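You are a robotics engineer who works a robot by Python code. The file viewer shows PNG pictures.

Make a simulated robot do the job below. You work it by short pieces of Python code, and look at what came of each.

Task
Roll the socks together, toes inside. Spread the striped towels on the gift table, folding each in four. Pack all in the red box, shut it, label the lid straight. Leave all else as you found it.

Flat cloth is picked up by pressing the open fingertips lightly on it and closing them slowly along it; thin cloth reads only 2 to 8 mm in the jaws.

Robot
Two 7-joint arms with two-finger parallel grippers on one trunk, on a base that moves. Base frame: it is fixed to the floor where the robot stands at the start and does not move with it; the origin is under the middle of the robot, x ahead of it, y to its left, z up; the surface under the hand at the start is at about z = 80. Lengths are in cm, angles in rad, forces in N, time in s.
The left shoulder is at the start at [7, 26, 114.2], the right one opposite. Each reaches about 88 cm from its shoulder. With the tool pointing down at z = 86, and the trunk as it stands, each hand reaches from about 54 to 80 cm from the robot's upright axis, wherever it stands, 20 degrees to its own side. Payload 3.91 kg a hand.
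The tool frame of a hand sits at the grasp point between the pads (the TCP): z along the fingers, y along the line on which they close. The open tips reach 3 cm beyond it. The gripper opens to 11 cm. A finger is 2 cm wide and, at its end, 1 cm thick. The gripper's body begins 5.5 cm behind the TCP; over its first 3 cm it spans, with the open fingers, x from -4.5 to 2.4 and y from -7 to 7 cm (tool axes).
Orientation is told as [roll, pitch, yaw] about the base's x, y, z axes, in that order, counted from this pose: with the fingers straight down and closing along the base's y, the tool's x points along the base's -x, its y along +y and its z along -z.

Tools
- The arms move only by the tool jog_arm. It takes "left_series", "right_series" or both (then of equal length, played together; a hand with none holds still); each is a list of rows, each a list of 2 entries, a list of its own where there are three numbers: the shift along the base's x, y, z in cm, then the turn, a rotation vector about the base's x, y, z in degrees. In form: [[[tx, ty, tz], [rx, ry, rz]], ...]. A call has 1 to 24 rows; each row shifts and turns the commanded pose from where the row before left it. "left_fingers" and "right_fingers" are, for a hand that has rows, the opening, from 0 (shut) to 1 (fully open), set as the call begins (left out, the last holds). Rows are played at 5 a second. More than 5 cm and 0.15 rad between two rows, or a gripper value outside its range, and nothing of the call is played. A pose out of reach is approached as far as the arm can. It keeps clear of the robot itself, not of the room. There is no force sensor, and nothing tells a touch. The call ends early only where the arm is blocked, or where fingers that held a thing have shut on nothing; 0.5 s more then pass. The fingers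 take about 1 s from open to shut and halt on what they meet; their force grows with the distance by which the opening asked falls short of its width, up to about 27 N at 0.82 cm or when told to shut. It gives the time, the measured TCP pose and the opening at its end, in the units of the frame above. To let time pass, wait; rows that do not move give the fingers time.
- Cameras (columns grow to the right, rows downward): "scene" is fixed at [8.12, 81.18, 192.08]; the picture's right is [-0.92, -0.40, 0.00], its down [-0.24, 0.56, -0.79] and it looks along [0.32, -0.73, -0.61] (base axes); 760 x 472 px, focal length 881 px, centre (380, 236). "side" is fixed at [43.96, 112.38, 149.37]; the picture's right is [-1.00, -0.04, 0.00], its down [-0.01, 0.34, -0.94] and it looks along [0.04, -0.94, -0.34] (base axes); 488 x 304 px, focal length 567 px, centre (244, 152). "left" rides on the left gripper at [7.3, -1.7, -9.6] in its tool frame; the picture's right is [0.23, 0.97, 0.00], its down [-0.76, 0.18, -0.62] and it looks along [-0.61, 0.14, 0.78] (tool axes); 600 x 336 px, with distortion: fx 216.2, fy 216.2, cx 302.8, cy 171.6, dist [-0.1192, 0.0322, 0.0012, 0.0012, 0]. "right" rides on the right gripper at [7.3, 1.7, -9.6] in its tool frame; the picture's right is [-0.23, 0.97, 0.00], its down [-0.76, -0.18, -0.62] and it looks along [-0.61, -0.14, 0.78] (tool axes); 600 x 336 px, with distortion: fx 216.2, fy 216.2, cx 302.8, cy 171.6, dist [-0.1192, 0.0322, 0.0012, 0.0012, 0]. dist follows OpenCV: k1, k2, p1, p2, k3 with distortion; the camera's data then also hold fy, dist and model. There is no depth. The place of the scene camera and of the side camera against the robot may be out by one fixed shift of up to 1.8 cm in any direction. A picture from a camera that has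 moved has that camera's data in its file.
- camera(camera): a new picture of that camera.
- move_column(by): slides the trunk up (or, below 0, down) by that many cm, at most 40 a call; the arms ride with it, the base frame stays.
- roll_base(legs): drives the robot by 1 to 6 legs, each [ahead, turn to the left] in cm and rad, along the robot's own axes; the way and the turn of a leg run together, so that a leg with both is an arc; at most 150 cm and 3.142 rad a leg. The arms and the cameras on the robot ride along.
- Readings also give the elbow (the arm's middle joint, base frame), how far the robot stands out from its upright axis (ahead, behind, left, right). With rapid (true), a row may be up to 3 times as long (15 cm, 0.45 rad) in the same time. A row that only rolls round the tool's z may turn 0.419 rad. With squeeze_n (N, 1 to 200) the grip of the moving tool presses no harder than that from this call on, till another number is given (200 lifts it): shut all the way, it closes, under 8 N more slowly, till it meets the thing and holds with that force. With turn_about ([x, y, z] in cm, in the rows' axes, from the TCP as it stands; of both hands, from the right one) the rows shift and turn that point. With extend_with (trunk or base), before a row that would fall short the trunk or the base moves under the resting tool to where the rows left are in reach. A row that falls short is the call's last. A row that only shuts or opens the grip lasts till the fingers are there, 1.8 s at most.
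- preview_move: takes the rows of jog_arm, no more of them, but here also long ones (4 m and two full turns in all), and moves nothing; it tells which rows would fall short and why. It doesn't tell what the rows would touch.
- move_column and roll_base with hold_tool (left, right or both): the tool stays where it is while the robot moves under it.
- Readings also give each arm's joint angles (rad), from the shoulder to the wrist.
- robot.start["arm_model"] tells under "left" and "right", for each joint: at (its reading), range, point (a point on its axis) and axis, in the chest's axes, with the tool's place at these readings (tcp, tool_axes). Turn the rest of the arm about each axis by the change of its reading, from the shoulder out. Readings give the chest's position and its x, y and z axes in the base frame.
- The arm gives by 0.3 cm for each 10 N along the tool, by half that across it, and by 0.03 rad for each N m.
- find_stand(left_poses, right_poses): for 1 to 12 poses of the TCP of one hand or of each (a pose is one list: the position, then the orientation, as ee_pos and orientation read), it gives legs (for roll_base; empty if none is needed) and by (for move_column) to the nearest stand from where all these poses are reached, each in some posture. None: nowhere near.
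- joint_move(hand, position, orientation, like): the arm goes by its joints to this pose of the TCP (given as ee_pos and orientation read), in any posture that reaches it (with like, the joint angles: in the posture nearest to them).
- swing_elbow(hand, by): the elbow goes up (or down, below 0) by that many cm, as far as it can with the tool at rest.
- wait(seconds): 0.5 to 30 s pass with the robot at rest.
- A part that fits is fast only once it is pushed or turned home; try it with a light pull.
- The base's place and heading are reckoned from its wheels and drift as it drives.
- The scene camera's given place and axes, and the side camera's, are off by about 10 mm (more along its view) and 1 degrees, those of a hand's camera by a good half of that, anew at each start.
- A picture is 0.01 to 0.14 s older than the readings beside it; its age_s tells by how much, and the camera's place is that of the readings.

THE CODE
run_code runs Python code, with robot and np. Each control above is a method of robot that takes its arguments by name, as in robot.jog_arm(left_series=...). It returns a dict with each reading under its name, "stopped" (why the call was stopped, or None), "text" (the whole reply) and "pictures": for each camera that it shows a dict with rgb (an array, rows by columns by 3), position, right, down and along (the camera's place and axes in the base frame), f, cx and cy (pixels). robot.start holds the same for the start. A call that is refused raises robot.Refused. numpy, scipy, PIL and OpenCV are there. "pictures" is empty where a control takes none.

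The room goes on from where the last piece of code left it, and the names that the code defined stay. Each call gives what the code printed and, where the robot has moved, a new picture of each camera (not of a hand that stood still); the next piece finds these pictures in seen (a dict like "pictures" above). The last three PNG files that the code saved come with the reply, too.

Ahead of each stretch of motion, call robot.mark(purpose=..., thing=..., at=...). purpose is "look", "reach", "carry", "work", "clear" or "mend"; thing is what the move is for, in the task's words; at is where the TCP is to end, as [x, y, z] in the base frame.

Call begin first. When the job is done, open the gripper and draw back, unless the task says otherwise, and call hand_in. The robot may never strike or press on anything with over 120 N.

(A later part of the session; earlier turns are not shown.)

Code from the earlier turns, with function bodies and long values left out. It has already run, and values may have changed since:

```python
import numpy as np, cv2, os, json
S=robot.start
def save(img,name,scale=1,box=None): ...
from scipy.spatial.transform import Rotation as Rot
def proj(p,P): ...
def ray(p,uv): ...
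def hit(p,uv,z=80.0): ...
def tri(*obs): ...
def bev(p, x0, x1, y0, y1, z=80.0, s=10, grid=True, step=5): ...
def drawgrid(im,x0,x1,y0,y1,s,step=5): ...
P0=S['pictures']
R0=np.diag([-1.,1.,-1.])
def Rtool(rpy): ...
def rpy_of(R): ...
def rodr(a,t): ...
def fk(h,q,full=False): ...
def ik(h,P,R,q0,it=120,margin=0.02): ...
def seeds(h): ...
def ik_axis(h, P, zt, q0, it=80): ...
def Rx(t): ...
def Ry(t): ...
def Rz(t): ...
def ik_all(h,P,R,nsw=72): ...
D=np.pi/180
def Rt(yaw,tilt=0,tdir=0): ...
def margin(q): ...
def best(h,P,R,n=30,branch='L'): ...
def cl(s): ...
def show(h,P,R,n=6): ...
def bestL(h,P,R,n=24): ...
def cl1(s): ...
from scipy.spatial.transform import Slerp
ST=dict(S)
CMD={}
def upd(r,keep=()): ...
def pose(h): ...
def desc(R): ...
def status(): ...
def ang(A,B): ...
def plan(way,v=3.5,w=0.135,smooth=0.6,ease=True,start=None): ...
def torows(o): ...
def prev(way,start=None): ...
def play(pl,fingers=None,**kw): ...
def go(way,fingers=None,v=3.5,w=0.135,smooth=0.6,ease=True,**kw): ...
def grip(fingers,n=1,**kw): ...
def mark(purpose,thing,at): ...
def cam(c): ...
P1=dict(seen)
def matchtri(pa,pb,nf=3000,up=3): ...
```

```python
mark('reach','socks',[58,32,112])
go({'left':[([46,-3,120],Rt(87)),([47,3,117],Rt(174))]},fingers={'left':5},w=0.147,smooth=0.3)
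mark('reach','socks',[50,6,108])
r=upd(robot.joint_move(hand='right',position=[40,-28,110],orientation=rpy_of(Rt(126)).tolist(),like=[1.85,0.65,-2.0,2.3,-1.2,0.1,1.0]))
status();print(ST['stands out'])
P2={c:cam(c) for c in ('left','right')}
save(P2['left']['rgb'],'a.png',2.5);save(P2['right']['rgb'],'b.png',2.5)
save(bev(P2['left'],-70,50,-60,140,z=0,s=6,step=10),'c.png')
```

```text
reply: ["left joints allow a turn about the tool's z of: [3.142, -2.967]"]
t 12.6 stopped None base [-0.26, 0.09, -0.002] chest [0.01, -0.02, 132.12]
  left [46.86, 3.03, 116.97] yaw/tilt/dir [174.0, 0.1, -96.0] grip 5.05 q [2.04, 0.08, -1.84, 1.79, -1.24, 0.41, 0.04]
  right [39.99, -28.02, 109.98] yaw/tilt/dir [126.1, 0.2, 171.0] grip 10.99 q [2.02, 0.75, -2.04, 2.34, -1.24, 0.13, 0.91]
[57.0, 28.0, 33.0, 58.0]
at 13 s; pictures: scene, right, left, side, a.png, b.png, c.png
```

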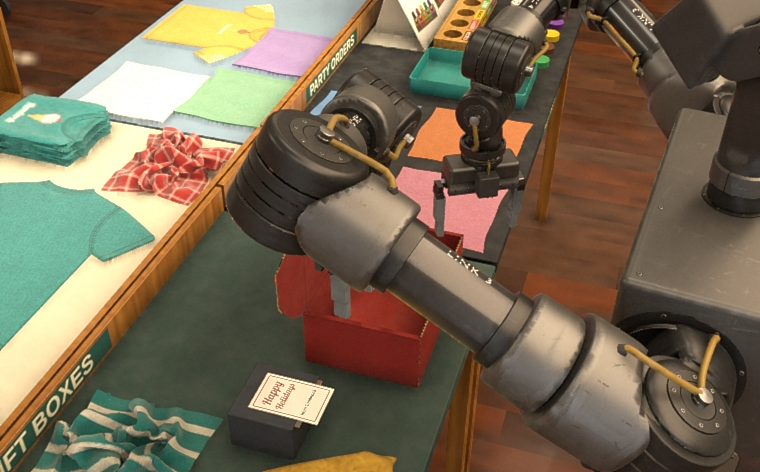

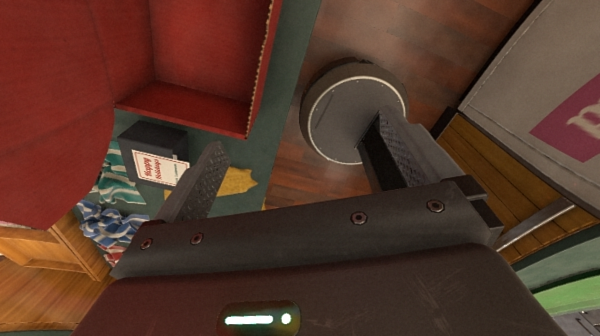

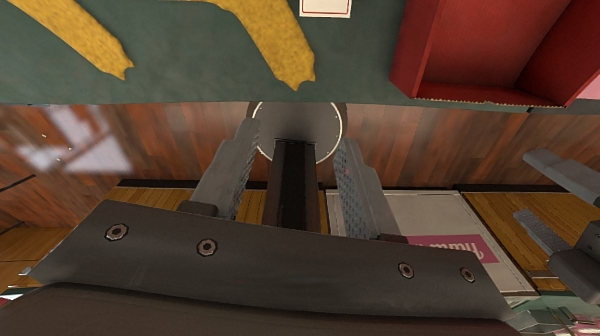

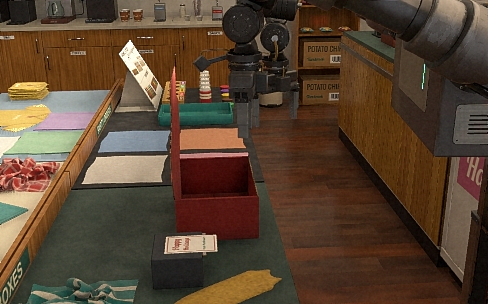

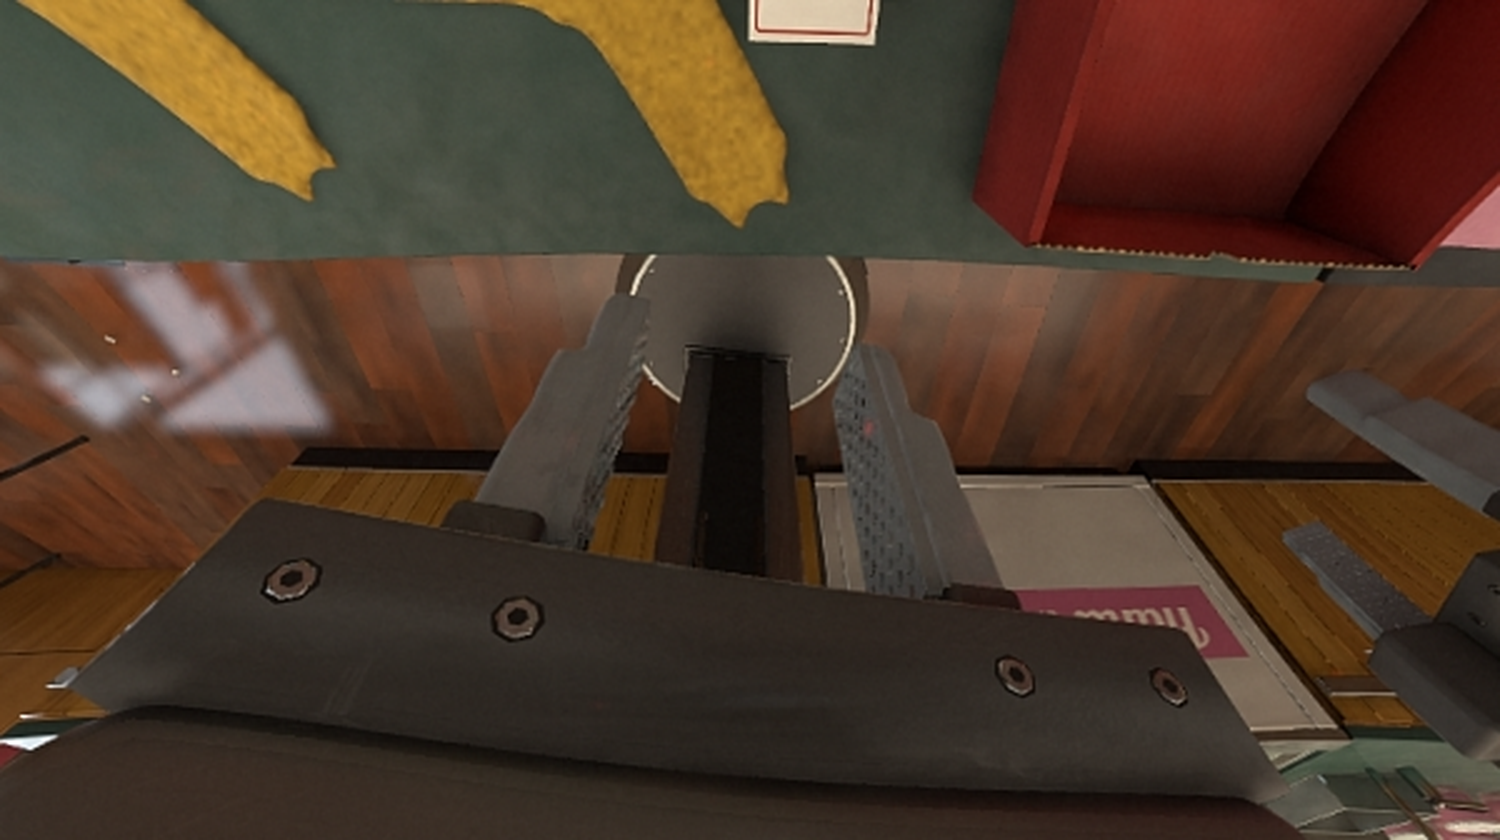

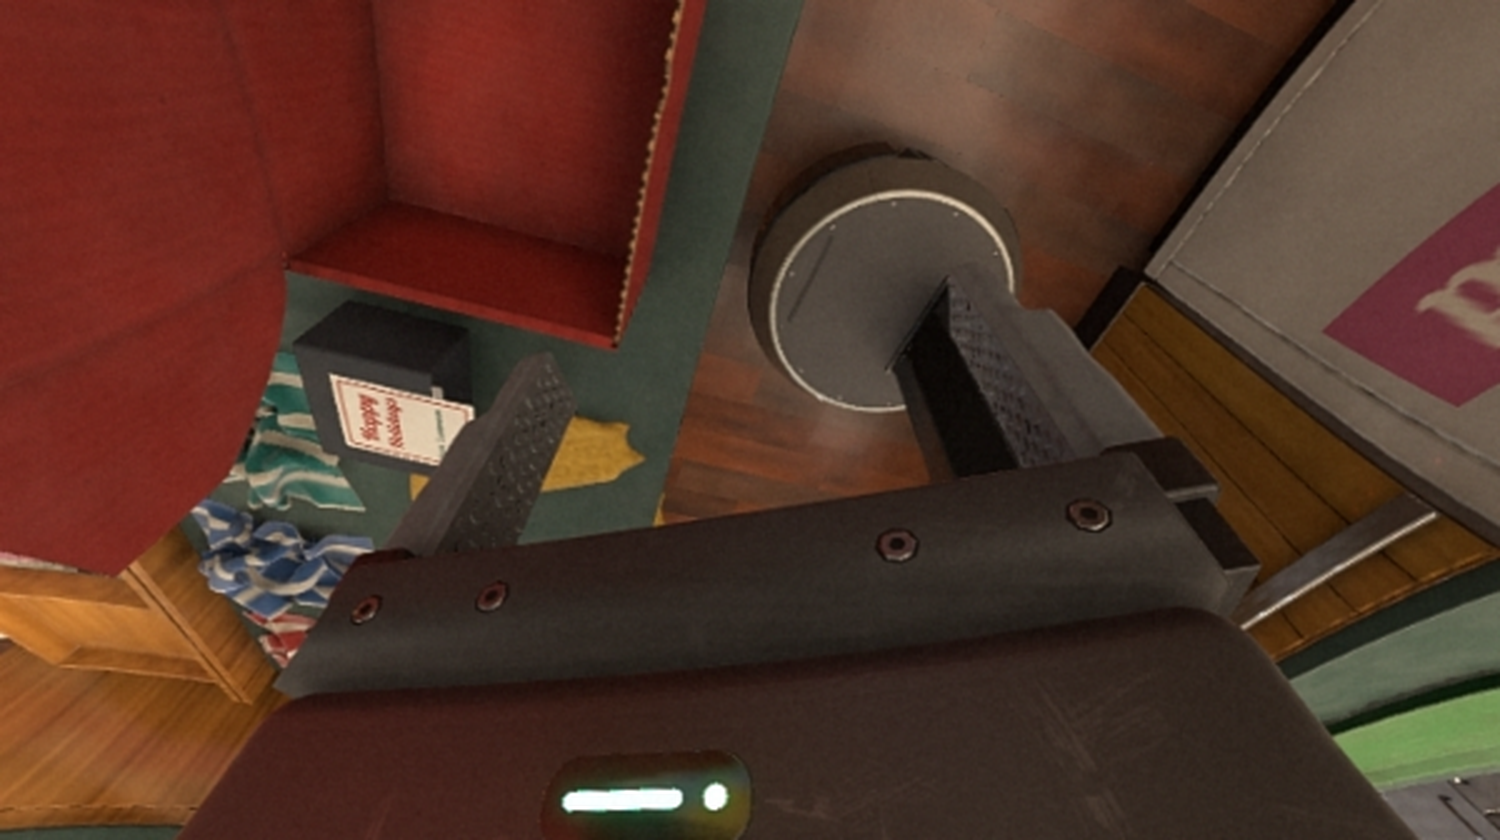

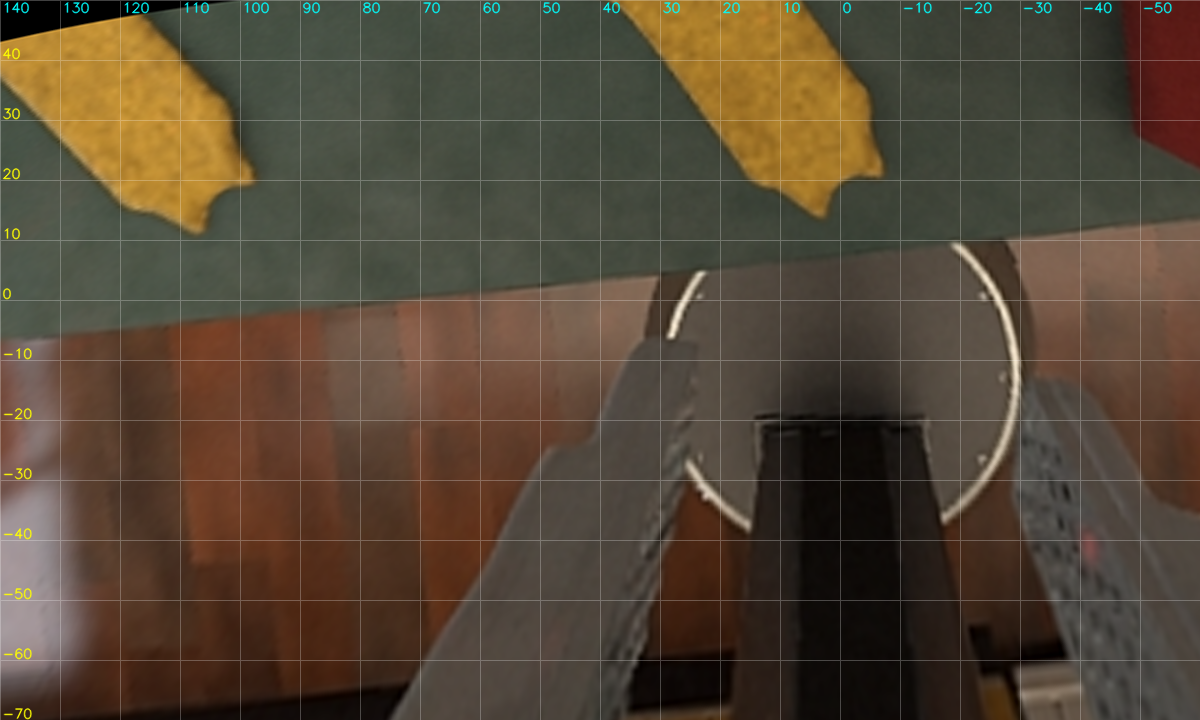

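```python
e=np.array([hit(P2['left'],(u/2.5,v/2.5),80) for u,v in ((60,261),(300,259),(600,254),(900,258),(1300,281))]);print(e.round(2))
k=np.polyfit(e[:,1],e[:,0],1);TH=-np.arctan(k[0]);X0=k[1];print(np.degrees(TH),X0)
def T(u,v,z=None):
    p=[X0+u*np.cos(TH)-v*np.sin(TH),u*np.sin(TH)+v*np.cos(TH)]
    return np.array(p if z is None else p+[z])
def uvof(P):
    P=np.asarray(P,float);dx=P[...,0]-X0;dy=P[...,1]
    o=[dx*np.cos(TH)+dy*np.sin(TH),-dx*np.sin(TH)+dy*np.cos(TH)]
    if P.shape[-1]==3:o.append(P[...,2])
    return np.stack(o,-1)
def legs_to(p,head):
    x,y,h=ST['robot x, y, heading'];d=np.array(p)-[x,y];a=np.arctan2(d[1],d[0])
    return [[0,float(a-h)],[float(np.linalg.norm(d)),0],[0,float(head-a)]]
lg=legs_to(T(-25,33),TH);print(lg)
mark('reach','socks',[55,38,117])
r=upd(robot.roll_base(legs=lg));status();print(r['text'].split('\n')[-1])
```

```text
[[ 29.92  68.63  80.  ]
 [ 32.61  44.79  80.  ]
 [ 35.51  15.68  80.  ]
 [ 38.38 -10.97  80.  ]
 [ 42.54 -51.45  80.  ]]
5.977686649354453 37.19105372647792
[[0, 1.2779256433184327], [31.48597798481608, 0], [0, -1.1715953296346897]]
t 21.0 stopped None base [8.84, 30.08, 0.103] chest [8.73, 30.05, 132.13]
  left [55.09, 37.74, 116.96] yaw/tilt/dir [179.7, 0.2, -90.0] grip 5.05 q [2.04, 0.08, -1.84, 1.79, -1.24, 0.41, 0.04]
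  right [51.32, 6.17, 110.02] yaw/tilt/dir [131.8, 0.1, -138.0] grip 10.99 q [2.02, 0.75, -2.04, 2.34, -1.24, 0.13, 0.91]
chest axes: [[0.9951, 0.0993, -0.0003], [-0.0993, 0.9951, -0.0005], [0.0002, 0.0005, 1.0]]
at 21 s; pictures: scene, right, left, side
```

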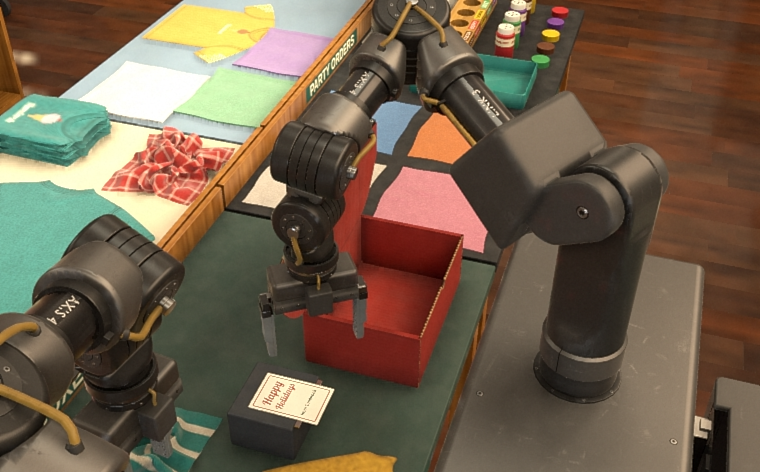

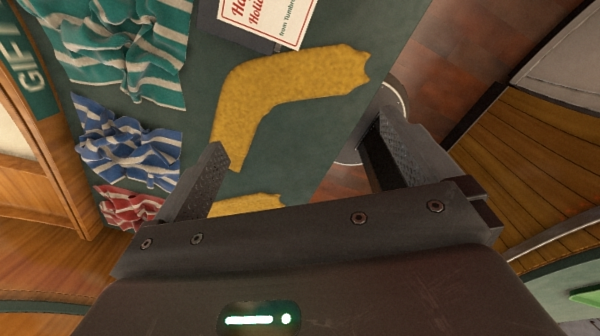

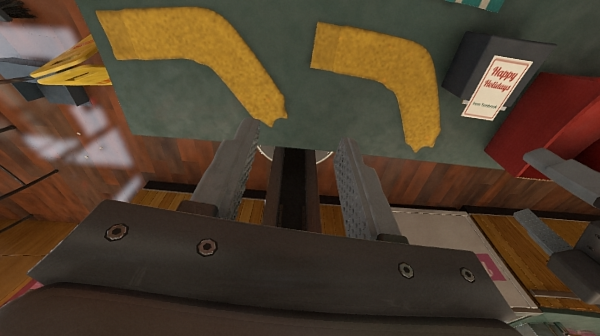

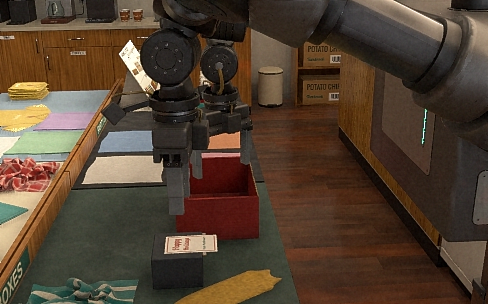

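```python
P3=dict(seen)
save(bev(P3['left'],28,70,-20,85,z=80.8,s=14),'a.png')
save(bev(P3['right'],28,100,-15,90,z=80.8,s=14),'b.png')
save(bev(P2['left'],28,70,-20,85,z=80.8,s=14),'c.png')
```

```text
at 21 s; pictures: a.png, b.png, c.png
```

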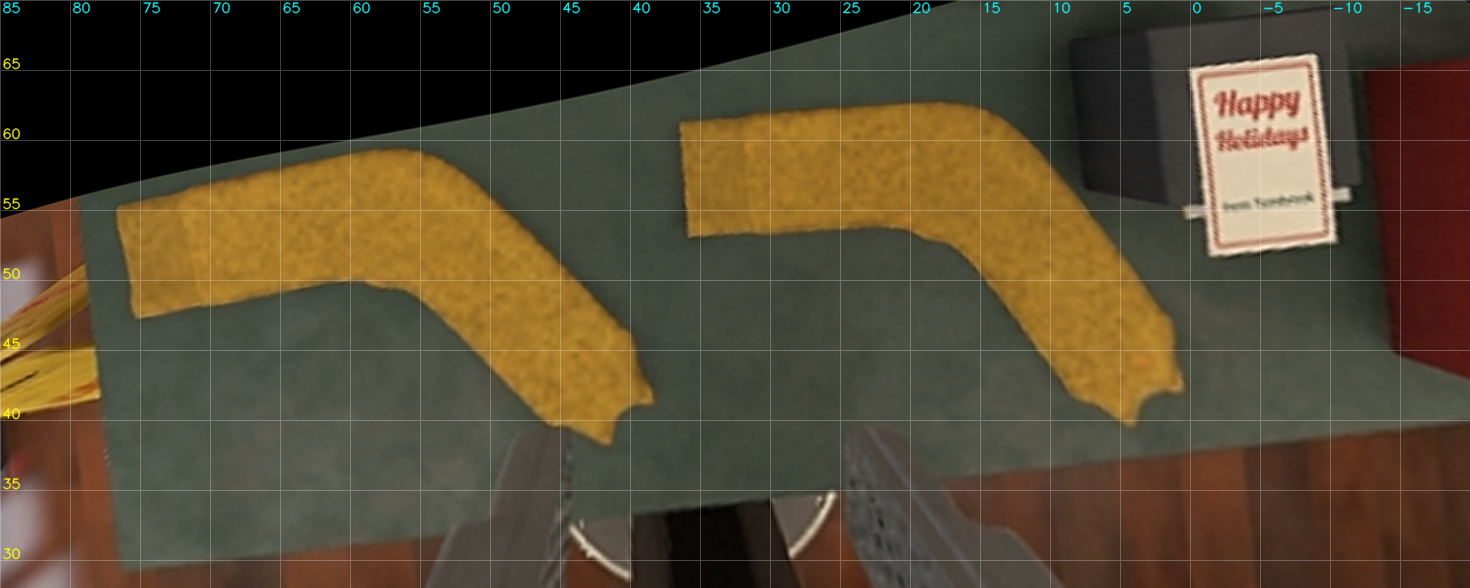

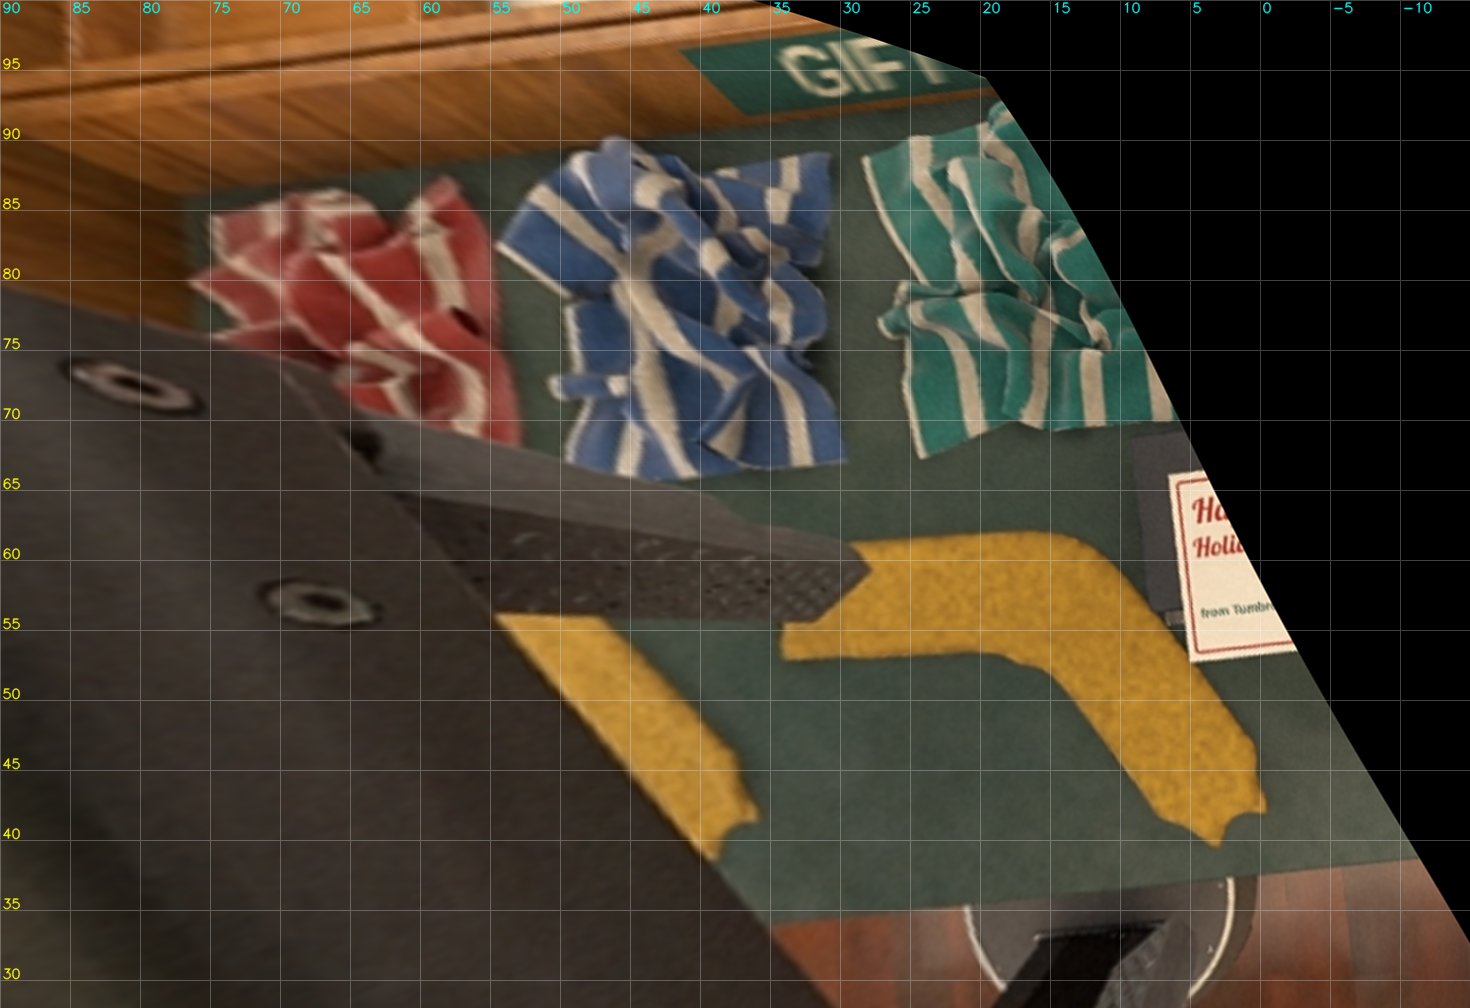

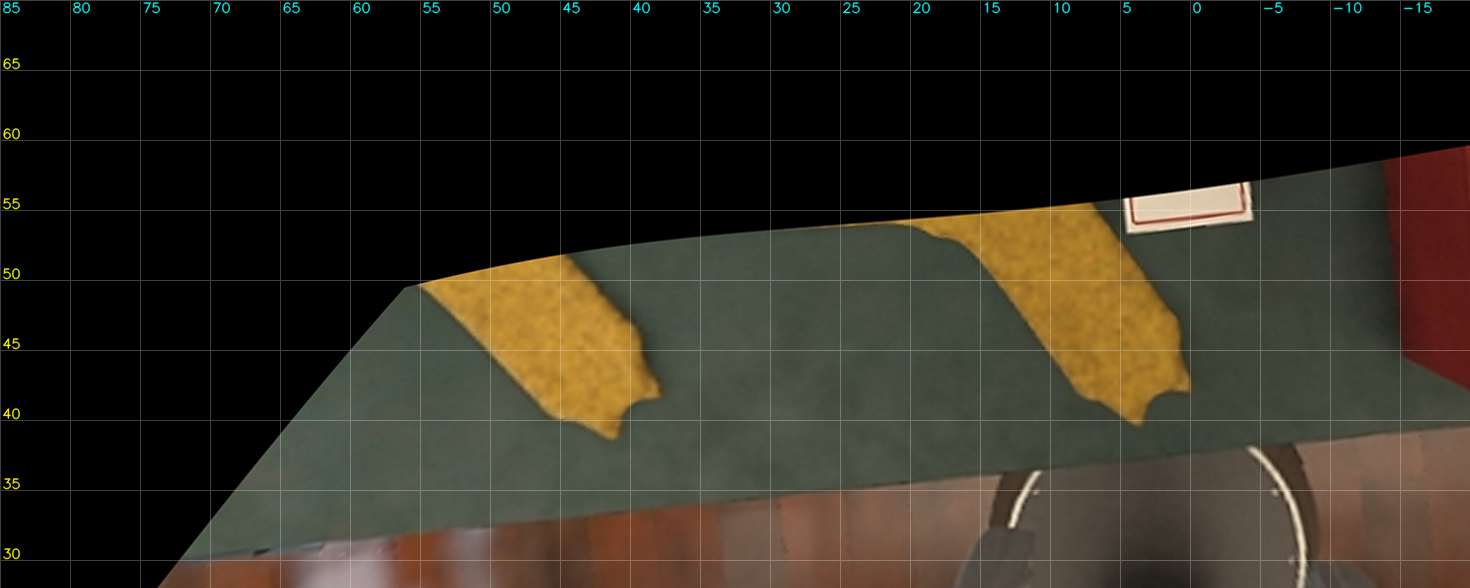

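```python
from scipy.optimize import least_squares
CAL={c:np.zeros(6) for c in ('left','right','scene','side')}
def cal(p,c,x=None):
    x=CAL[c] if x is None else x
    q=dict(p);M=np.stack([p['right'],p['down'],p['along']],1);U,_,Vt=np.linalg.svd(M);M=U@Vt
    q['position']=np.asarray(p['position'])+M@x[:3];M=M@Rot.from_rotvec(x[3:]).as_matrix()
    q['right'],q['down'],q['along']=M.T;return q
# mask of the gripper in hand pictures (body always; fingers generously)
def gmask(c,fingers=True):
    m=np.full((336,600),255,np.uint8)
    if c=='left':
        cv2.fillPoly(m,[np.array([(0,290),(20,268),(28,240),(62,200),(90,180),(130,187),(300,215),(445,237),(478,248),(520,315),(520,336),(0,336)])],0)
    if c=='right':
        cv2.fillPoly(m,[np.array([(600,336),(560,290),(507,222),(490,190),(468,170),(440,174),(300,196),(160,216),(135,222),(105,275),(70,336)])],0)
    return m
def bevmask(p,c,box,z,s):
    q=dict(p);m=gmask(c) if c in('left','right') else np.full(p['rgb'].shape[:2],255,np.uint8)
    q['rgb']=np.repeat(m[...,None],3,2);return bev(q,*box,z=z,s=s,grid=False)[...,0]>250
def nccmatch(a,ca,b,cb,z,box=(28,100,-60,85),s=6,half=10,srch=14,thr=.88):
    A=bev(a,*box,z=z,s=s,grid=False);B=bev(b,*box,z=z,s=s,grid=False)
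    k=np.ones((2*half+3,)*2,np.uint8)
    m=cv2.erode(bevmask(a,ca,box,z,s).astype(np.uint8),k)&cv2.erode(bevmask(b,cb,box,z,s).astype(np.uint8),k)
    gA,gB=[cv2.GaussianBlur(cv2.cvtColor(i,cv2.COLOR_RGB2GRAY),(0,0),1.0) for i in (A,B)]
    pts=cv2.goodFeaturesToTrack(gA,150,.03,9,mask=m,blockSize=9);o=[]
    if pts is None:return o
    for c,r in pts[:,0].astype(int):
        w=half+srch
        if min(c,r)<w or r+w>=A.shape[0] or c+w>=A.shape[1]:continue
        res=cv2.matchTemplate(gB[r-w:r+w+1,c-w:c+w+1],gA[r-half:r+half+1,c-half:c+half+1],cv2.TM_CCOEFF_NORMED)
        _,mx,_,(i,j)=cv2.minMaxLoc(res)
        if mx<thr or min(i,j)<3 or max(i,j)>2*srch-3:continue
        ring=res[j-3:j+4,i-3:i+4].copy();ring[1:-1,1:-1]=-1
        if mx-ring.max()<.025:continue
        dx=.5*(res[j,i-1]-res[j,i+1])/(res[j,i-1]-2*mx+res[j,i+1]);dy=.5*(res[j-1,i]-res[j+1,i])/(res[j-1,i]-2*mx+res[j+1,i])
        f=lambda c,r:np.array([box[1]-(r+.5)/s,box[3]-(c+.5)/s,z])
        o.append((proj(a,f(c,r)),proj(b,f(c+i-srch+dx,r+j-srch+dy))))
    return o
VIEWS=[(P0['left'],'left',0),(P1['left'],'left',0),(P2['left'],'left',0),(P0['right'],'right',0),(P1['right'],'right',0),(P2['right'],'right',0),(P3['left'],'left',1),(P3['right'],'right',1),(P1['scene'],'scene',0),(P1['side'],'side',0)]
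MT=[]
for i in range(len(VIEWS)):
    for j in range(i+1,len(VIEWS)):
        n=0
        for z,box in ((80.7,(28,100,-85,85)),(88,(45,72,-12,14))):
            for ua,ub in nccmatch(VIEWS[i][0],VIEWS[i][1],VIEWS[j][0],VIEWS[j][1],z,box):
                X,e=tri((VIEWS[i][0],ua),(VIEWS[j][0],ub))
                if abs(X[2]-z)<3.5 and e.max()<1.3:MT.append((i,j,ua,ub));n+=1
        if n:print((i,j,n),end=' ')
def raysloc(p,uv):
    M=np.stack([p['right'],p['down'],p['along']],1);return np.linalg.solve(M,ray(p,uv))
def solve_cal(VIEWS,MT,nst=1):
    I=np.array([m[0] for m in MT]);J=np.array([m[1] for m in MT])
    LA=np.array([raysloc(VIEWS[m[0]][0],m[2]) for m in MT]);LB=np.array([raysloc(VIEWS[m[1]][0],m[3]) for m in MT])
    names=list(CAL)
    def cams(x):
        O=[];M=[]
        for p,c,st in VIEWS:
            q=cal(p,c,x[6*names.index(c):6*names.index(c)+6]);o=q['position'];m=np.stack([q['right'],q['down'],q['along']],1)
            if st: d=x[24+3*(st-1):24+3*st];o=Rz(d[2])@(o-[50,30,0])+[50+d[0],30+d[1],0];m=Rz(d[2])@m
            O.append(o);M.append(m)
        return np.array(O),np.array(M)
    sig=np.r_[[.35]*3,[.006]*3,[.35]*3,[.006]*3,[1.2]*3,[.012]*3,[1.2]*3,[.012]*3,[1,1,.02]*nst]
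    def res(x):
        O,M=cams(x);a=np.einsum('nij,nj->ni',M[I],LA);b=np.einsum('nij,nj->ni',M[J],LB)
        n=np.cross(a,b);n/=np.linalg.norm(n,axis=1)[:,None]
        r=((O[I]-O[J])*n).sum(1)/.12
        return np.r_[np.sign(r)*np.sqrt(np.log1p(r*r)),x/sig]
    s=least_squares(res,np.zeros(len(sig)),x_scale=sig)
    print('\nmedian before/after',np.median(np.abs(res(0*s.x)[:len(MT)])),np.median(np.abs(s.fun[:len(MT)])))
    sd=np.sqrt(np.diag(np.linalg.inv(s.jac.T@s.jac)))
    for k,c in enumerate(names):print(c,s.x[6*k:6*k+3].round(2),np.degrees(s.x[6*k+3:6*k+6]).round(2),'sd',sd[6*k:6*k+3].round(2),np.degrees(sd[6*k+3:6*k+6]).round(2))
    print('drift',s.x[24:].round(3));return s.x
xc=solve_cal(VIEWS,MT)
```

```text
(0, 1, 43) (0, 2, 16) (0, 3, 1) (0, 4, 17) (0, 5, 13) (0, 6, 20) (0, 7, 12) (0, 8, 14) (0, 9, 14) (1, 2, 21) (1, 4, 24) (1, 5, 18) (1, 6, 22) (1, 7, 18) (1, 8, 19) (1, 9, 17) (2, 6, 4) (2, 7, 1) (2, 8, 1) (2, 9, 2) (3, 4, 5) (3, 8, 1) (4, 5, 4) (4, 6, 9) (4, 7, 5) (4, 8, 14) (4, 9, 1) (5, 7, 13) (5, 8, 1) (5, 9, 2) (6, 7, 10) (6, 8, 13) (6, 9, 14) (7, 8, 3) (7, 9, 4) (8, 9, 1) 
median before/after 1.5494349762889494 0.25505641760166925
left [ 0.33 -0.04  0.76] [ 0.05 -0.1   0.23] sd [0.04 0.16 0.19] [0.06 0.05 0.05]
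right [ 0.07  0.54 -0.4 ] [-0.36 -0.31 -0.11] sd [0.1  0.18 0.19] [0.12 0.09 0.04]
scene [-0.52  0.21  0.08] [ 0.07 -0.12 -0.11] sd [0.58 0.82 0.47] [0.33 0.22 0.16]
side [0.02 0.07 0.57] [-0.26  0.64  0.95] sd [0.7  0.84 0.41] [0.38 0.32 0.15]
drift [ 0.412 -0.482 -0.007]
at 21 s; pictures: none, as the robot has not moved
```

```python
for k,c in enumerate(CAL): CAL[c]=xc[6*k:6*k+6].copy()
def tips(P,R,w):
    return np.array([P+R@np.array([x,s*(w/2+t),3.0]) for s in(-1,1) for x,t in((1,1),(1,0),(-1,0),(-1,1))])
ims=[]
for c in('left','right'):
    p=P0[c];Pp=np.array(S[c+'_ee_pos']);R=Rtool(S[c+'_orientation']);sc=8
    im=cv2.resize(p['rgb'],None,fx=sc,fy=sc,interpolation=cv2.INTER_CUBIC)
    for q,col in((p,(255,0,255)),(cal(p,c),(0,255,0))):
        for uv in proj(q,tips(Pp,R,10.99)):cv2.circle(im,tuple(((uv+.5)*sc).astype(int).tolist()),4,col,-1)
    ims.append(np.hstack([im[95*sc:185*sc,165*sc:245*sc],im[95*sc:185*sc,355*sc:435*sc]]))
save(np.vstack(ims),'a.png')
```

```text
at 21 s; pictures: a.png
```

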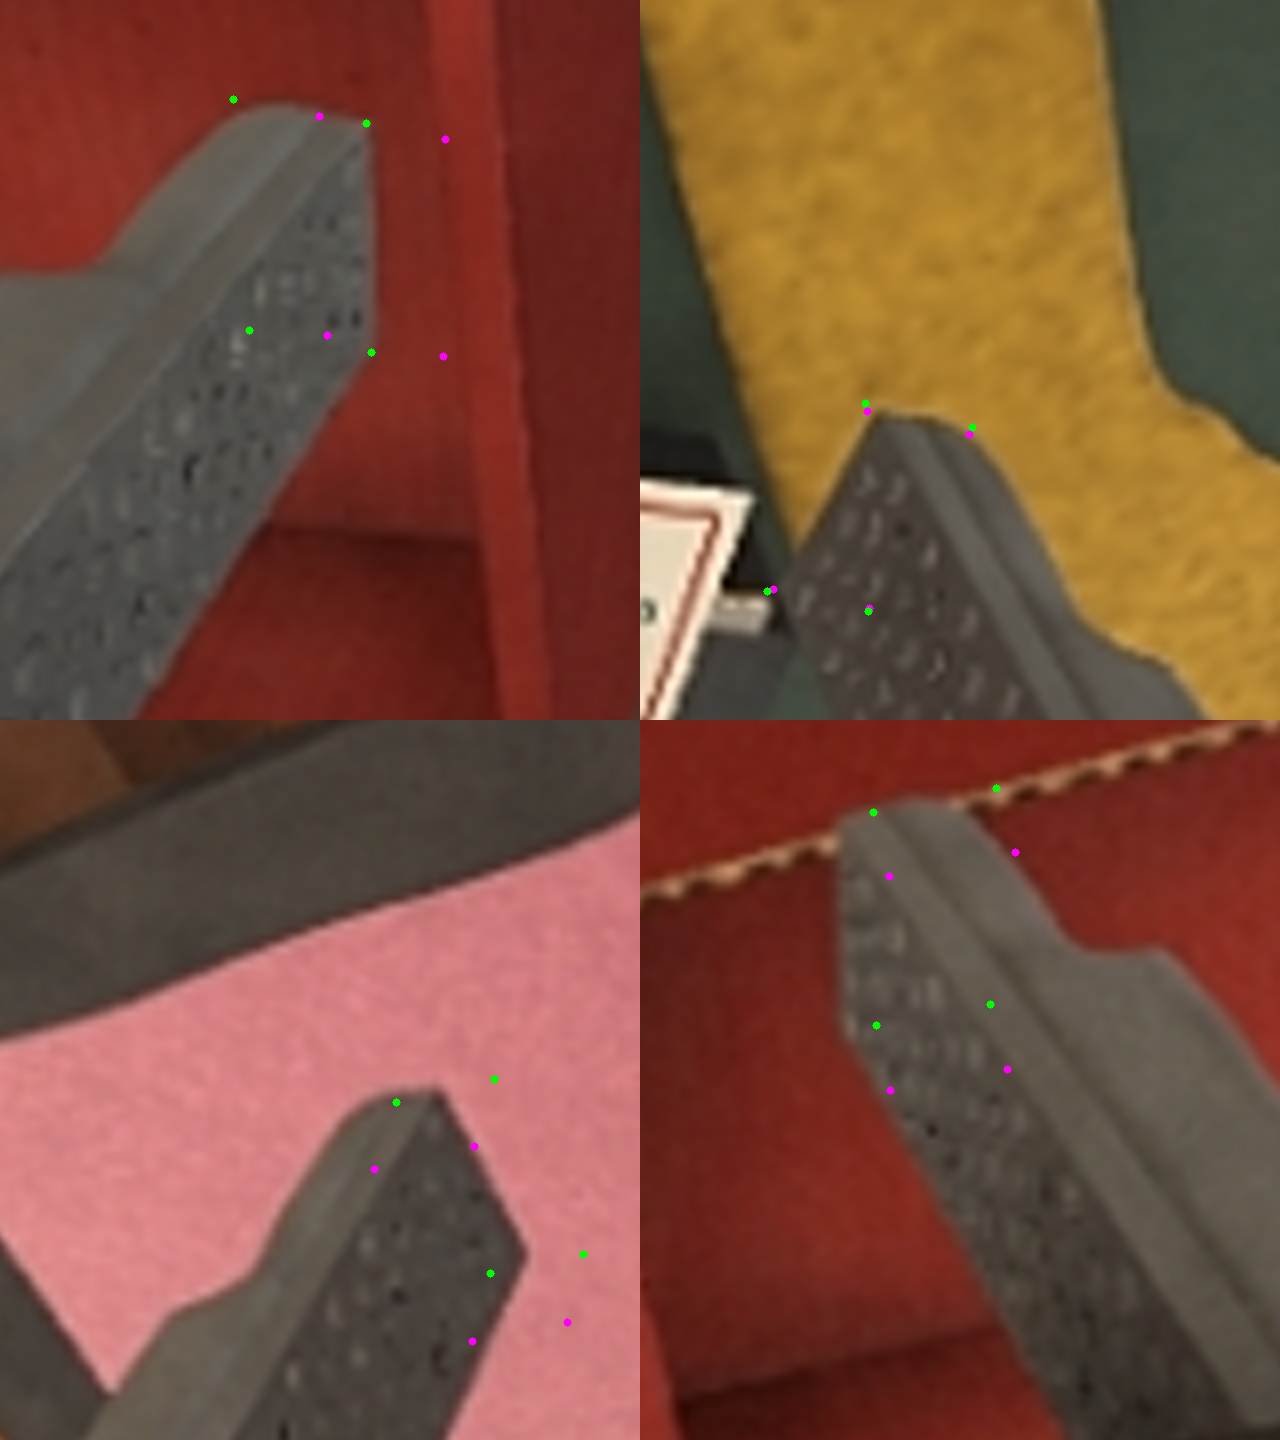

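```python
TIPOBS={'left':[(210.75,110),(211.5,138.9),(383.75,145.5),(372,167.25)],'right':[(219.5,140),(230.75,161.4),(379.5,106.75),(379.75,133.5)]}
SCR={'left':[(116.2,231.8),(206.6,247),(405.6,270),(467,274.4)],'right':[(146,243.4),(196.2,238),(358.4,217.4),(435,205.8)]}
def toolcam(c):
    p=P0[c];Pp=np.array(S[c+'_ee_pos']);R=Rtool(S[c+'_orientation']);q=dict(p)
    q['position']=R.T@(p['position']-Pp)
    for k in('right','down','along'):q[k]=R.T@p[k]
    return q
TC={c:toolcam(c) for c in('left','right')}
def solve_cal(VIEWS,MT,nst=1):
    I=np.array([m[0] for m in MT]);J=np.array([m[1] for m in MT])
    LA=np.array([raysloc(VIEWS[m[0]][0],m[2]) for m in MT]);LB=np.array([raysloc(VIEWS[m[1]][0],m[3]) for m in MT])
    names=list(CAL)
    def cams(x):
        O=[];M=[]
        for p,c,st in VIEWS:
            q=cal(p,c,x[6*names.index(c):6*names.index(c)+6]);o=q['position'];m=np.stack([q['right'],q['down'],q['along']],1)
            if st: d=x[24+3*(st-1):24+3*st];o=Rz(d[2])@(o-[50,30,0])+[50+d[0],30+d[1],0];m=Rz(d[2])@m
            O.append(o);M.append(m)
        return np.array(O),np.array(M)
    sig=np.r_[[.5]*3,[.008]*3,[.5]*3,[.008]*3,[1.2]*3,[.012]*3,[1.2]*3,[.012]*3,[1,1,.02]*nst,[2]*4]
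    def res(x):
        O,M=cams(x);a=np.einsum('nij,nj->ni',M[I],LA);b=np.einsum('nij,nj->ni',M[J],LB)
        n=np.cross(a,b);n/=np.linalg.norm(n,axis=1)[:,None]
        r=((O[I]-O[J])*n).sum(1)/.12;ex=[]
        sx,sz,y1,y2=x[-4:]+[2.4,-6,2,4.5]
        for k,c in enumerate(('left','right')):
            q=cal(TC[c],c,x[6*k:6*k+6])
            ex+=list(((proj(q,[[xx,s*5.5,3] for s in(-1,1) for xx in(1,-1)])-TIPOBS[c])/1.0).ravel())
            ex+=list(((proj(q,[[sx,y,sz] for y in(-y2,-y1,y1,y2)])-SCR[c])/1.5).ravel())
        return np.r_[np.sign(r)*np.sqrt(np.log1p(r*r)),x/sig,ex]
    s=least_squares(res,np.zeros(len(sig)),x_scale=sig)
    print('median',np.median(np.abs(s.fun[:len(MT)])),'extra',s.fun[-32:].round(1))
    sd=np.sqrt(np.diag(np.linalg.inv(s.jac.T@s.jac)))
    for k,c in enumerate(names):print(c,s.x[6*k:6*k+3].round(2),np.degrees(s.x[6*k+3:6*k+6]).round(2),'sd',sd[6*k:6*k+3].round(2),np.degrees(sd[6*k+3:6*k+6]).round(2))
    print('drift',s.x[24:].round(3));return s.x
xc=solve_cal(VIEWS,MT)
for k,c in enumerate(CAL): CAL[c]=xc[6*k:6*k+6].copy()
zs=np.array([tri((cal(VIEWS[i][0],VIEWS[i][1]),a),(cal(VIEWS[j][0],VIEWS[j][1]),b))[0] for i,j,a,b in MT if VIEWS[i][2]==VIEWS[j][2] and j<8])
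print(np.histogram(zs[:,2],np.arange(78,90,.33)))
def see(c): return cal(seen[c],c)
def snap(c): return cal(cam(c),c)
```

```text
median 0.33448073436115605 extra [ 0.4  0.8  0.4  0.5 -0.4 -0.4 -0.8  1.4 -0.5  0.5 -0.7  0.3 -0.  -0.1  0.4 -0.2  1.8  0.5  2.2  1.  -0.5 -0.3  0.2 -0.2  0.8  0.2  0.6  0.2 -0.4 -0.4 -0.5 -0.9]
left [ 0.3  -0.05  0.73] [ 0.1  -0.23  0.42] sd [0.02 0.03 0.05] [0.05 0.04 0.04]
right [ 0.52  0.5  -0.3 ] [-0.23 -0.72 -0.08] sd [0.04 0.03 0.05] [0.06 0.04 0.03]
scene [-0.53  0.21 -0.18] [ 0.07 -0.11 -0.05] sd [0.57 0.82 0.45] [0.33 0.22 0.16]
side [-0.19  0.08  0.16] [-0.27  0.72  0.97] sd [0.7  0.84 0.38] [0.38 0.32 0.15]
drift [ 0.6   -0.393 -0.007  0.027 -0.43   0.451 -0.031]
(array([ 2,  2,  2,  2, 10, 36, 16, 11, 10,  1,  1,  5,  3,  1,  2,  0,  0,  0,  1,  0,  0,  1,  1,  0,  0,  1,  0, 32, 26,  1,  0,  0,  0,  0,  1,  1]), array([78.  , 78.33, 78.66, 78.99, 79.32, 79.65, 79.98, 80.31, 80.64, 80.97, 81.3 , 81.63, 81.96, 82.29, 82.62, 82.95, 83.28, 83.61, 83.94, 84.27, 84.6 , 84.93, 85.26,
       85.59, 85.92, 86.25, 86.58, 86.91, 87.24, 87.57, 87.9 , 88.23, 88.56, 88.89, 89.22, 89.55, 89.88]))
at 21 s; pictures: none, as the robot has not moved
```

```python
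L3=cal(P3['left'],'left');R3=cal(P3['right'],'right')
box=(30,68,-5,82)
a=bev(L3,*box,z=80.4,s=16);b=bev(R3,*box,z=80.4,s=16)
save(np.vstack([a,b]),'a.png')
def yellow(im):
    h=cv2.cvtColor(im,cv2.COLOR_RGB2HSV);return ((h[...,0]>14)&(h[...,0]<28)&(h[...,1]>150)&(h[...,2]>70)).astype(np.uint8)
m=yellow(bev(L3,*box,z=80.4,s=10,grid=False));m=cv2.morphologyEx(m,cv2.MORPH_OPEN,np.ones((3,3)))
n,lab,st,ce=cv2.connectedComponentsWithStats(m);idx=np.argsort(-st[1:,4])[:2]+1;idx=sorted(idx,key=lambda i:-ce[i,0])
pts=[np.stack([box[1]-(np.nonzero(lab==i)[0]+.5)/10,box[3]-(np.nonzero(lab==i)[1]+.5)/10],1) for i in idx]
from scipy.spatial import cKDTree
A,B=pts[0][::7],pts[1];tr=cKDTree(B);best_=None
for th in np.arange(0,20,.5)*D:
    Rm=Rz(th)[:2,:2];e=tr.query((A-A.mean(0))@Rm.T+B.mean(0))[0].mean()
    if best_ is None or e<best_[0]:best_=(e,th)
print(best_[0],best_[1]/D,A.mean(0),B.mean(0));SK=(A.mean(0),B.mean(0),best_[1])
def s12(p): return Rz(SK[2])[:2,:2]@(np.array(p)-SK[0])+SK[1]
```

```text
0.03896576652035463 8.0 [53.83693894 17.18087343] [50.86287229 56.31837663]
at 21 s; pictures: a.png
```

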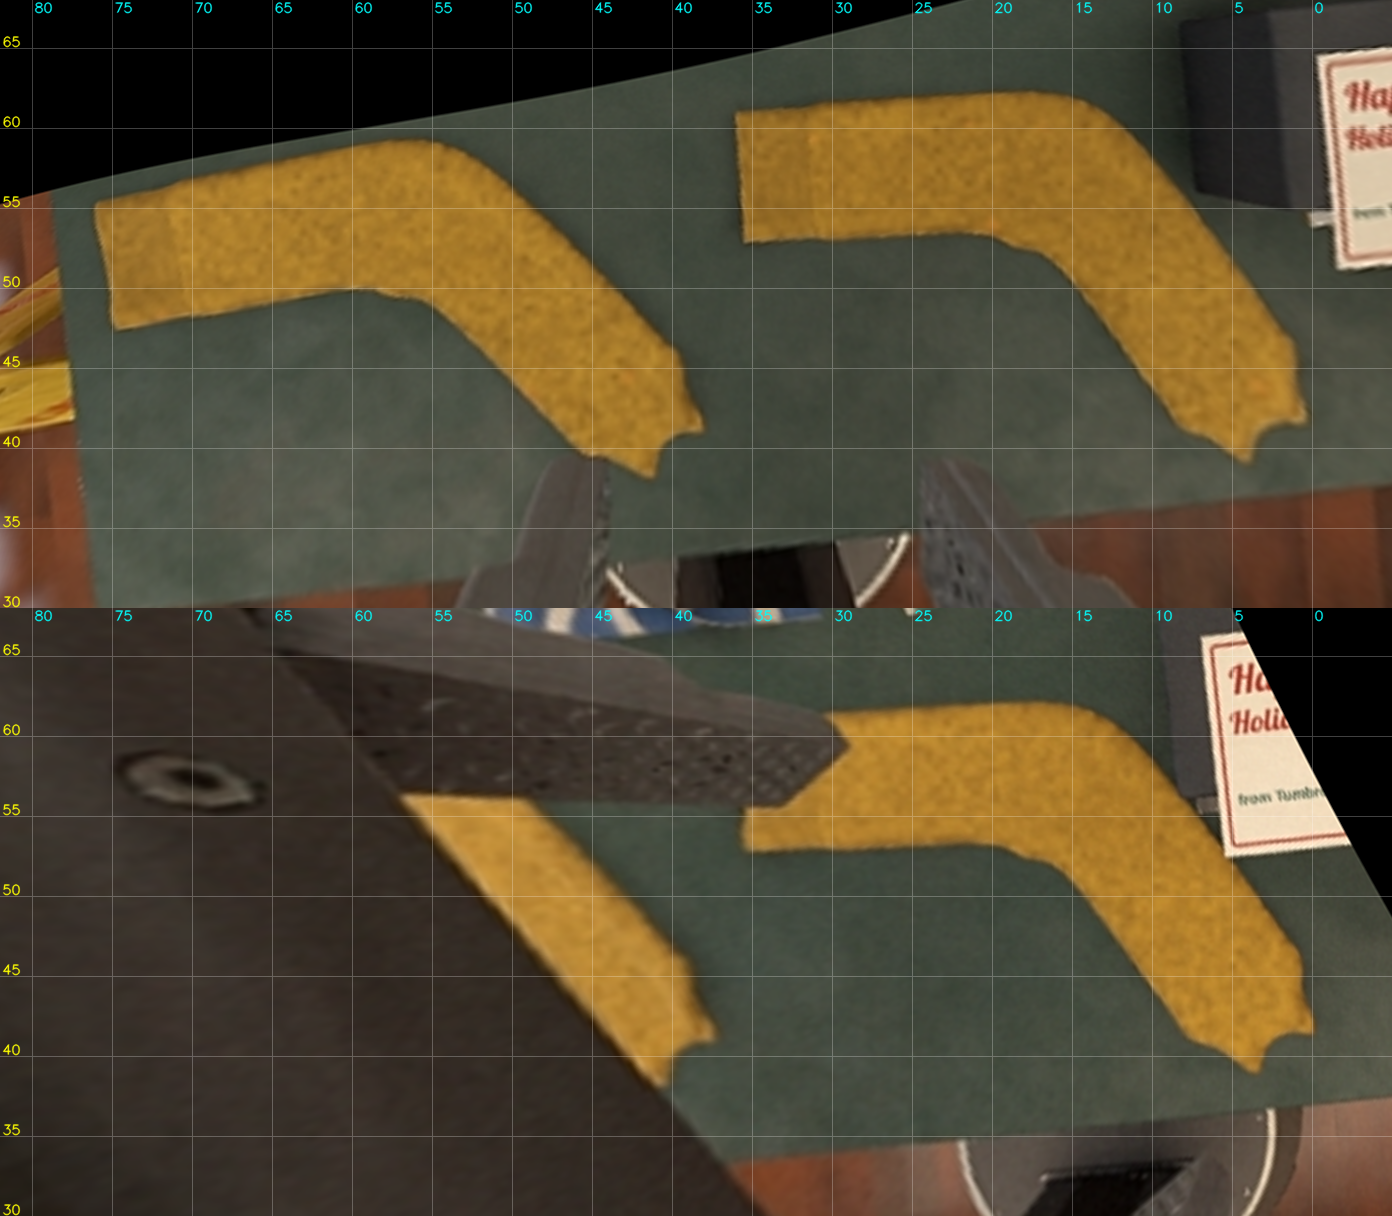

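```python
gR=np.array([45.6,5.6]);gL=np.array([57.8,30.8]);tR=s12(gR);tL=s12(gL);print(tR,tL)
ch=(tL-tR)/np.linalg.norm(tL-tR);nrm=np.array([ch[1],-ch[0]])
t=prev({'right':[([*gR,88],Rt(127)),([*gR,83],None),([*gR,97],None),([*(tR+15*nrm),97],Rt(135)),([*tR,84],None)],
      'left':[([*gL,88],Rt(182)),([*gL,83],None),([*gL,97],None),([*(tL+15*nrm),97],Rt(190)),([*tL,84],None)]})
if 'every row' in t:
    mark('reach','socks',[*gL,83])
    go({'right':[([*gR,89],Rt(127)),([*gR,83.7],None)],'left':[([*gL,89],Rt(182)),([*gL,83.7],None)]},fingers={'left':5,'right':5},v=[4.2,1.8])
    status()
    go({'right':[([*gR,82.8],None)],'left':[([*gL,82.8],None)]},v=.6,ease=False)
    status()
```

```text
[44.31784074 43.70384713] [52.89194903 70.35651429]
preview: every row is in reach
reply: ["left joints allow a turn about the tool's z of: [2.967, -3.665]", "right joints allow a turn about the tool's z of: [2.269, -3.665]"]
t 23.9 stopped None base [8.84, 30.08, 0.103] chest [8.73, 30.02, 132.13]
  left [57.82, 30.82, 83.67] yaw/tilt/dir [-177.9, 0.2, 92.0] grip 5.05 q [1.35, -0.24, -2.15, 1.09, -1.01, 0.04, -0.23]
  right [45.62, 5.6, 83.7] yaw/tilt/dir [127.1, 0.3, -26.0] grip 4.96 q [1.29, 0.71, -2.13, 2.07, -0.98, -0.53, 0.72]
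reply: ["left joints allow a turn about the tool's z of: [2.967, -3.84]", "right joints allow a turn about the tool's z of: [2.269, -3.665]"]
t 24.5 stopped None base [8.84, 30.08, 0.103] chest [8.48, 30.01, 132.19]
  left [57.81, 30.79, 83.23] yaw/tilt/dir [-177.8, 0.2, 36.0] grip 5.05 q [1.34, -0.24, -2.15, 1.07, -1.0, 0.04, -0.24]
  right [45.55, 5.59, 83.19] yaw/tilt/dir [127.1, 0.4, -14.0] grip 4.96 q [1.28, 0.7, -2.13, 2.05, -0.97, -0.54, 0.7]
at 25 s; pictures: scene, right, left, side
```

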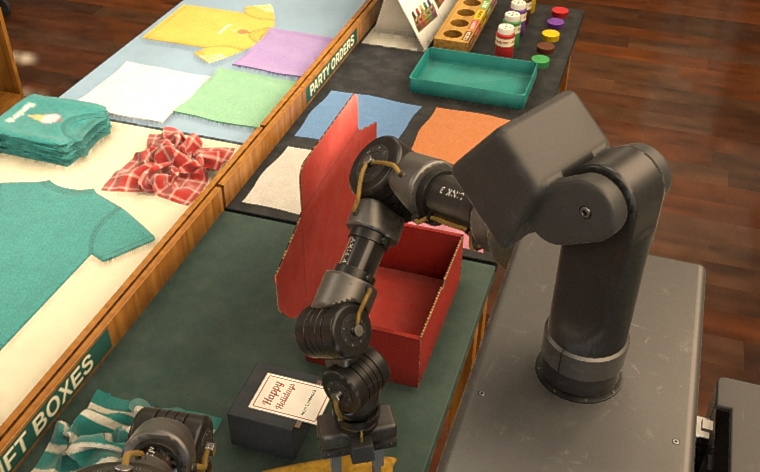

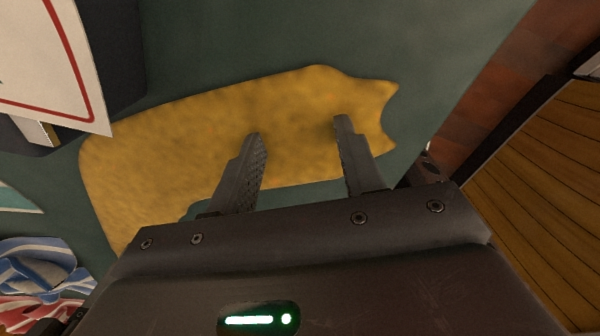

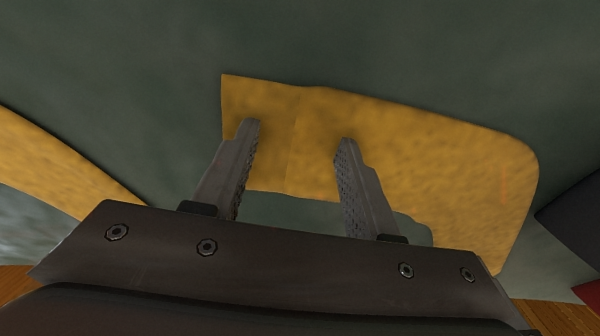

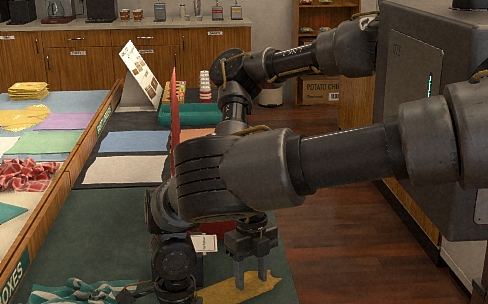

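```python
_play=play
def play(pl,fingers=None,**kw):
    rows={h:torows(pl[h]) for h in pl};N=len(next(iter(rows.values())));k=int(np.ceil(N/24));m=int(np.ceil(N/k))
    for i in range(0,N,m):
        a={h+'_series':rows[h][i:i+m] for h in rows}
        for h,f in (fingers or {}).items(): a[h+'_fingers']=float(np.clip(f/11.0,0,1))
        r=robot.jog_arm(**a,**kw);upd(r,keep=('left','right'))
        bad=r['stopped'] is not None
        for h in pl:
            tp,tR_=pl[h][min(i+m,N)];p,R=pose(h)
            if np.linalg.norm(p-tp)>1.5 or ang(R,tR_)>.08: bad=True;print('OFF',h,(p-tp).round(2),round(ang(R,tR_),3))
            CMD[h]=(tp,tR_)
        extra=[l for l in r['text'].split('\n') if not l.startswith(('t:','left_','right_','trunk travel','robot x','stands out','chest ','left joints allow','right joints allow'))]
        if extra: print('reply:',extra)
        if bad:
            print('STOPPED',r['stopped']);upd(r);status();raise RuntimeError('move did not end as planned')
    return r
go({'right':[([*gR,83.0],None)],'left':[([*gL,83.0],None)]},fingers={'left':0,'right':0},v=.05,ease=False,squeeze_n=7)
status()
save(cam('left')['rgb'],'a.png',2);save(cam('right')['rgb'],'b.png',2)
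```

```text
t 29.2 stopped None base [8.84, 30.08, 0.103] chest [8.62, 29.99, 132.12]
  left [57.76, 30.73, 83.27] yaw/tilt/dir [-178.0, 0.2, 47.0] grip 0.67 q [1.34, -0.24, -2.15, 1.08, -1.01, 0.03, -0.24]
  right [45.6, 5.69, 83.21] yaw/tilt/dir [127.1, 0.3, 105.0] grip 0.38 q [1.28, 0.71, -2.13, 2.05, -0.97, -0.52, 0.7]
at 29 s; pictures: scene, right, left, side, a.png, b.png
```

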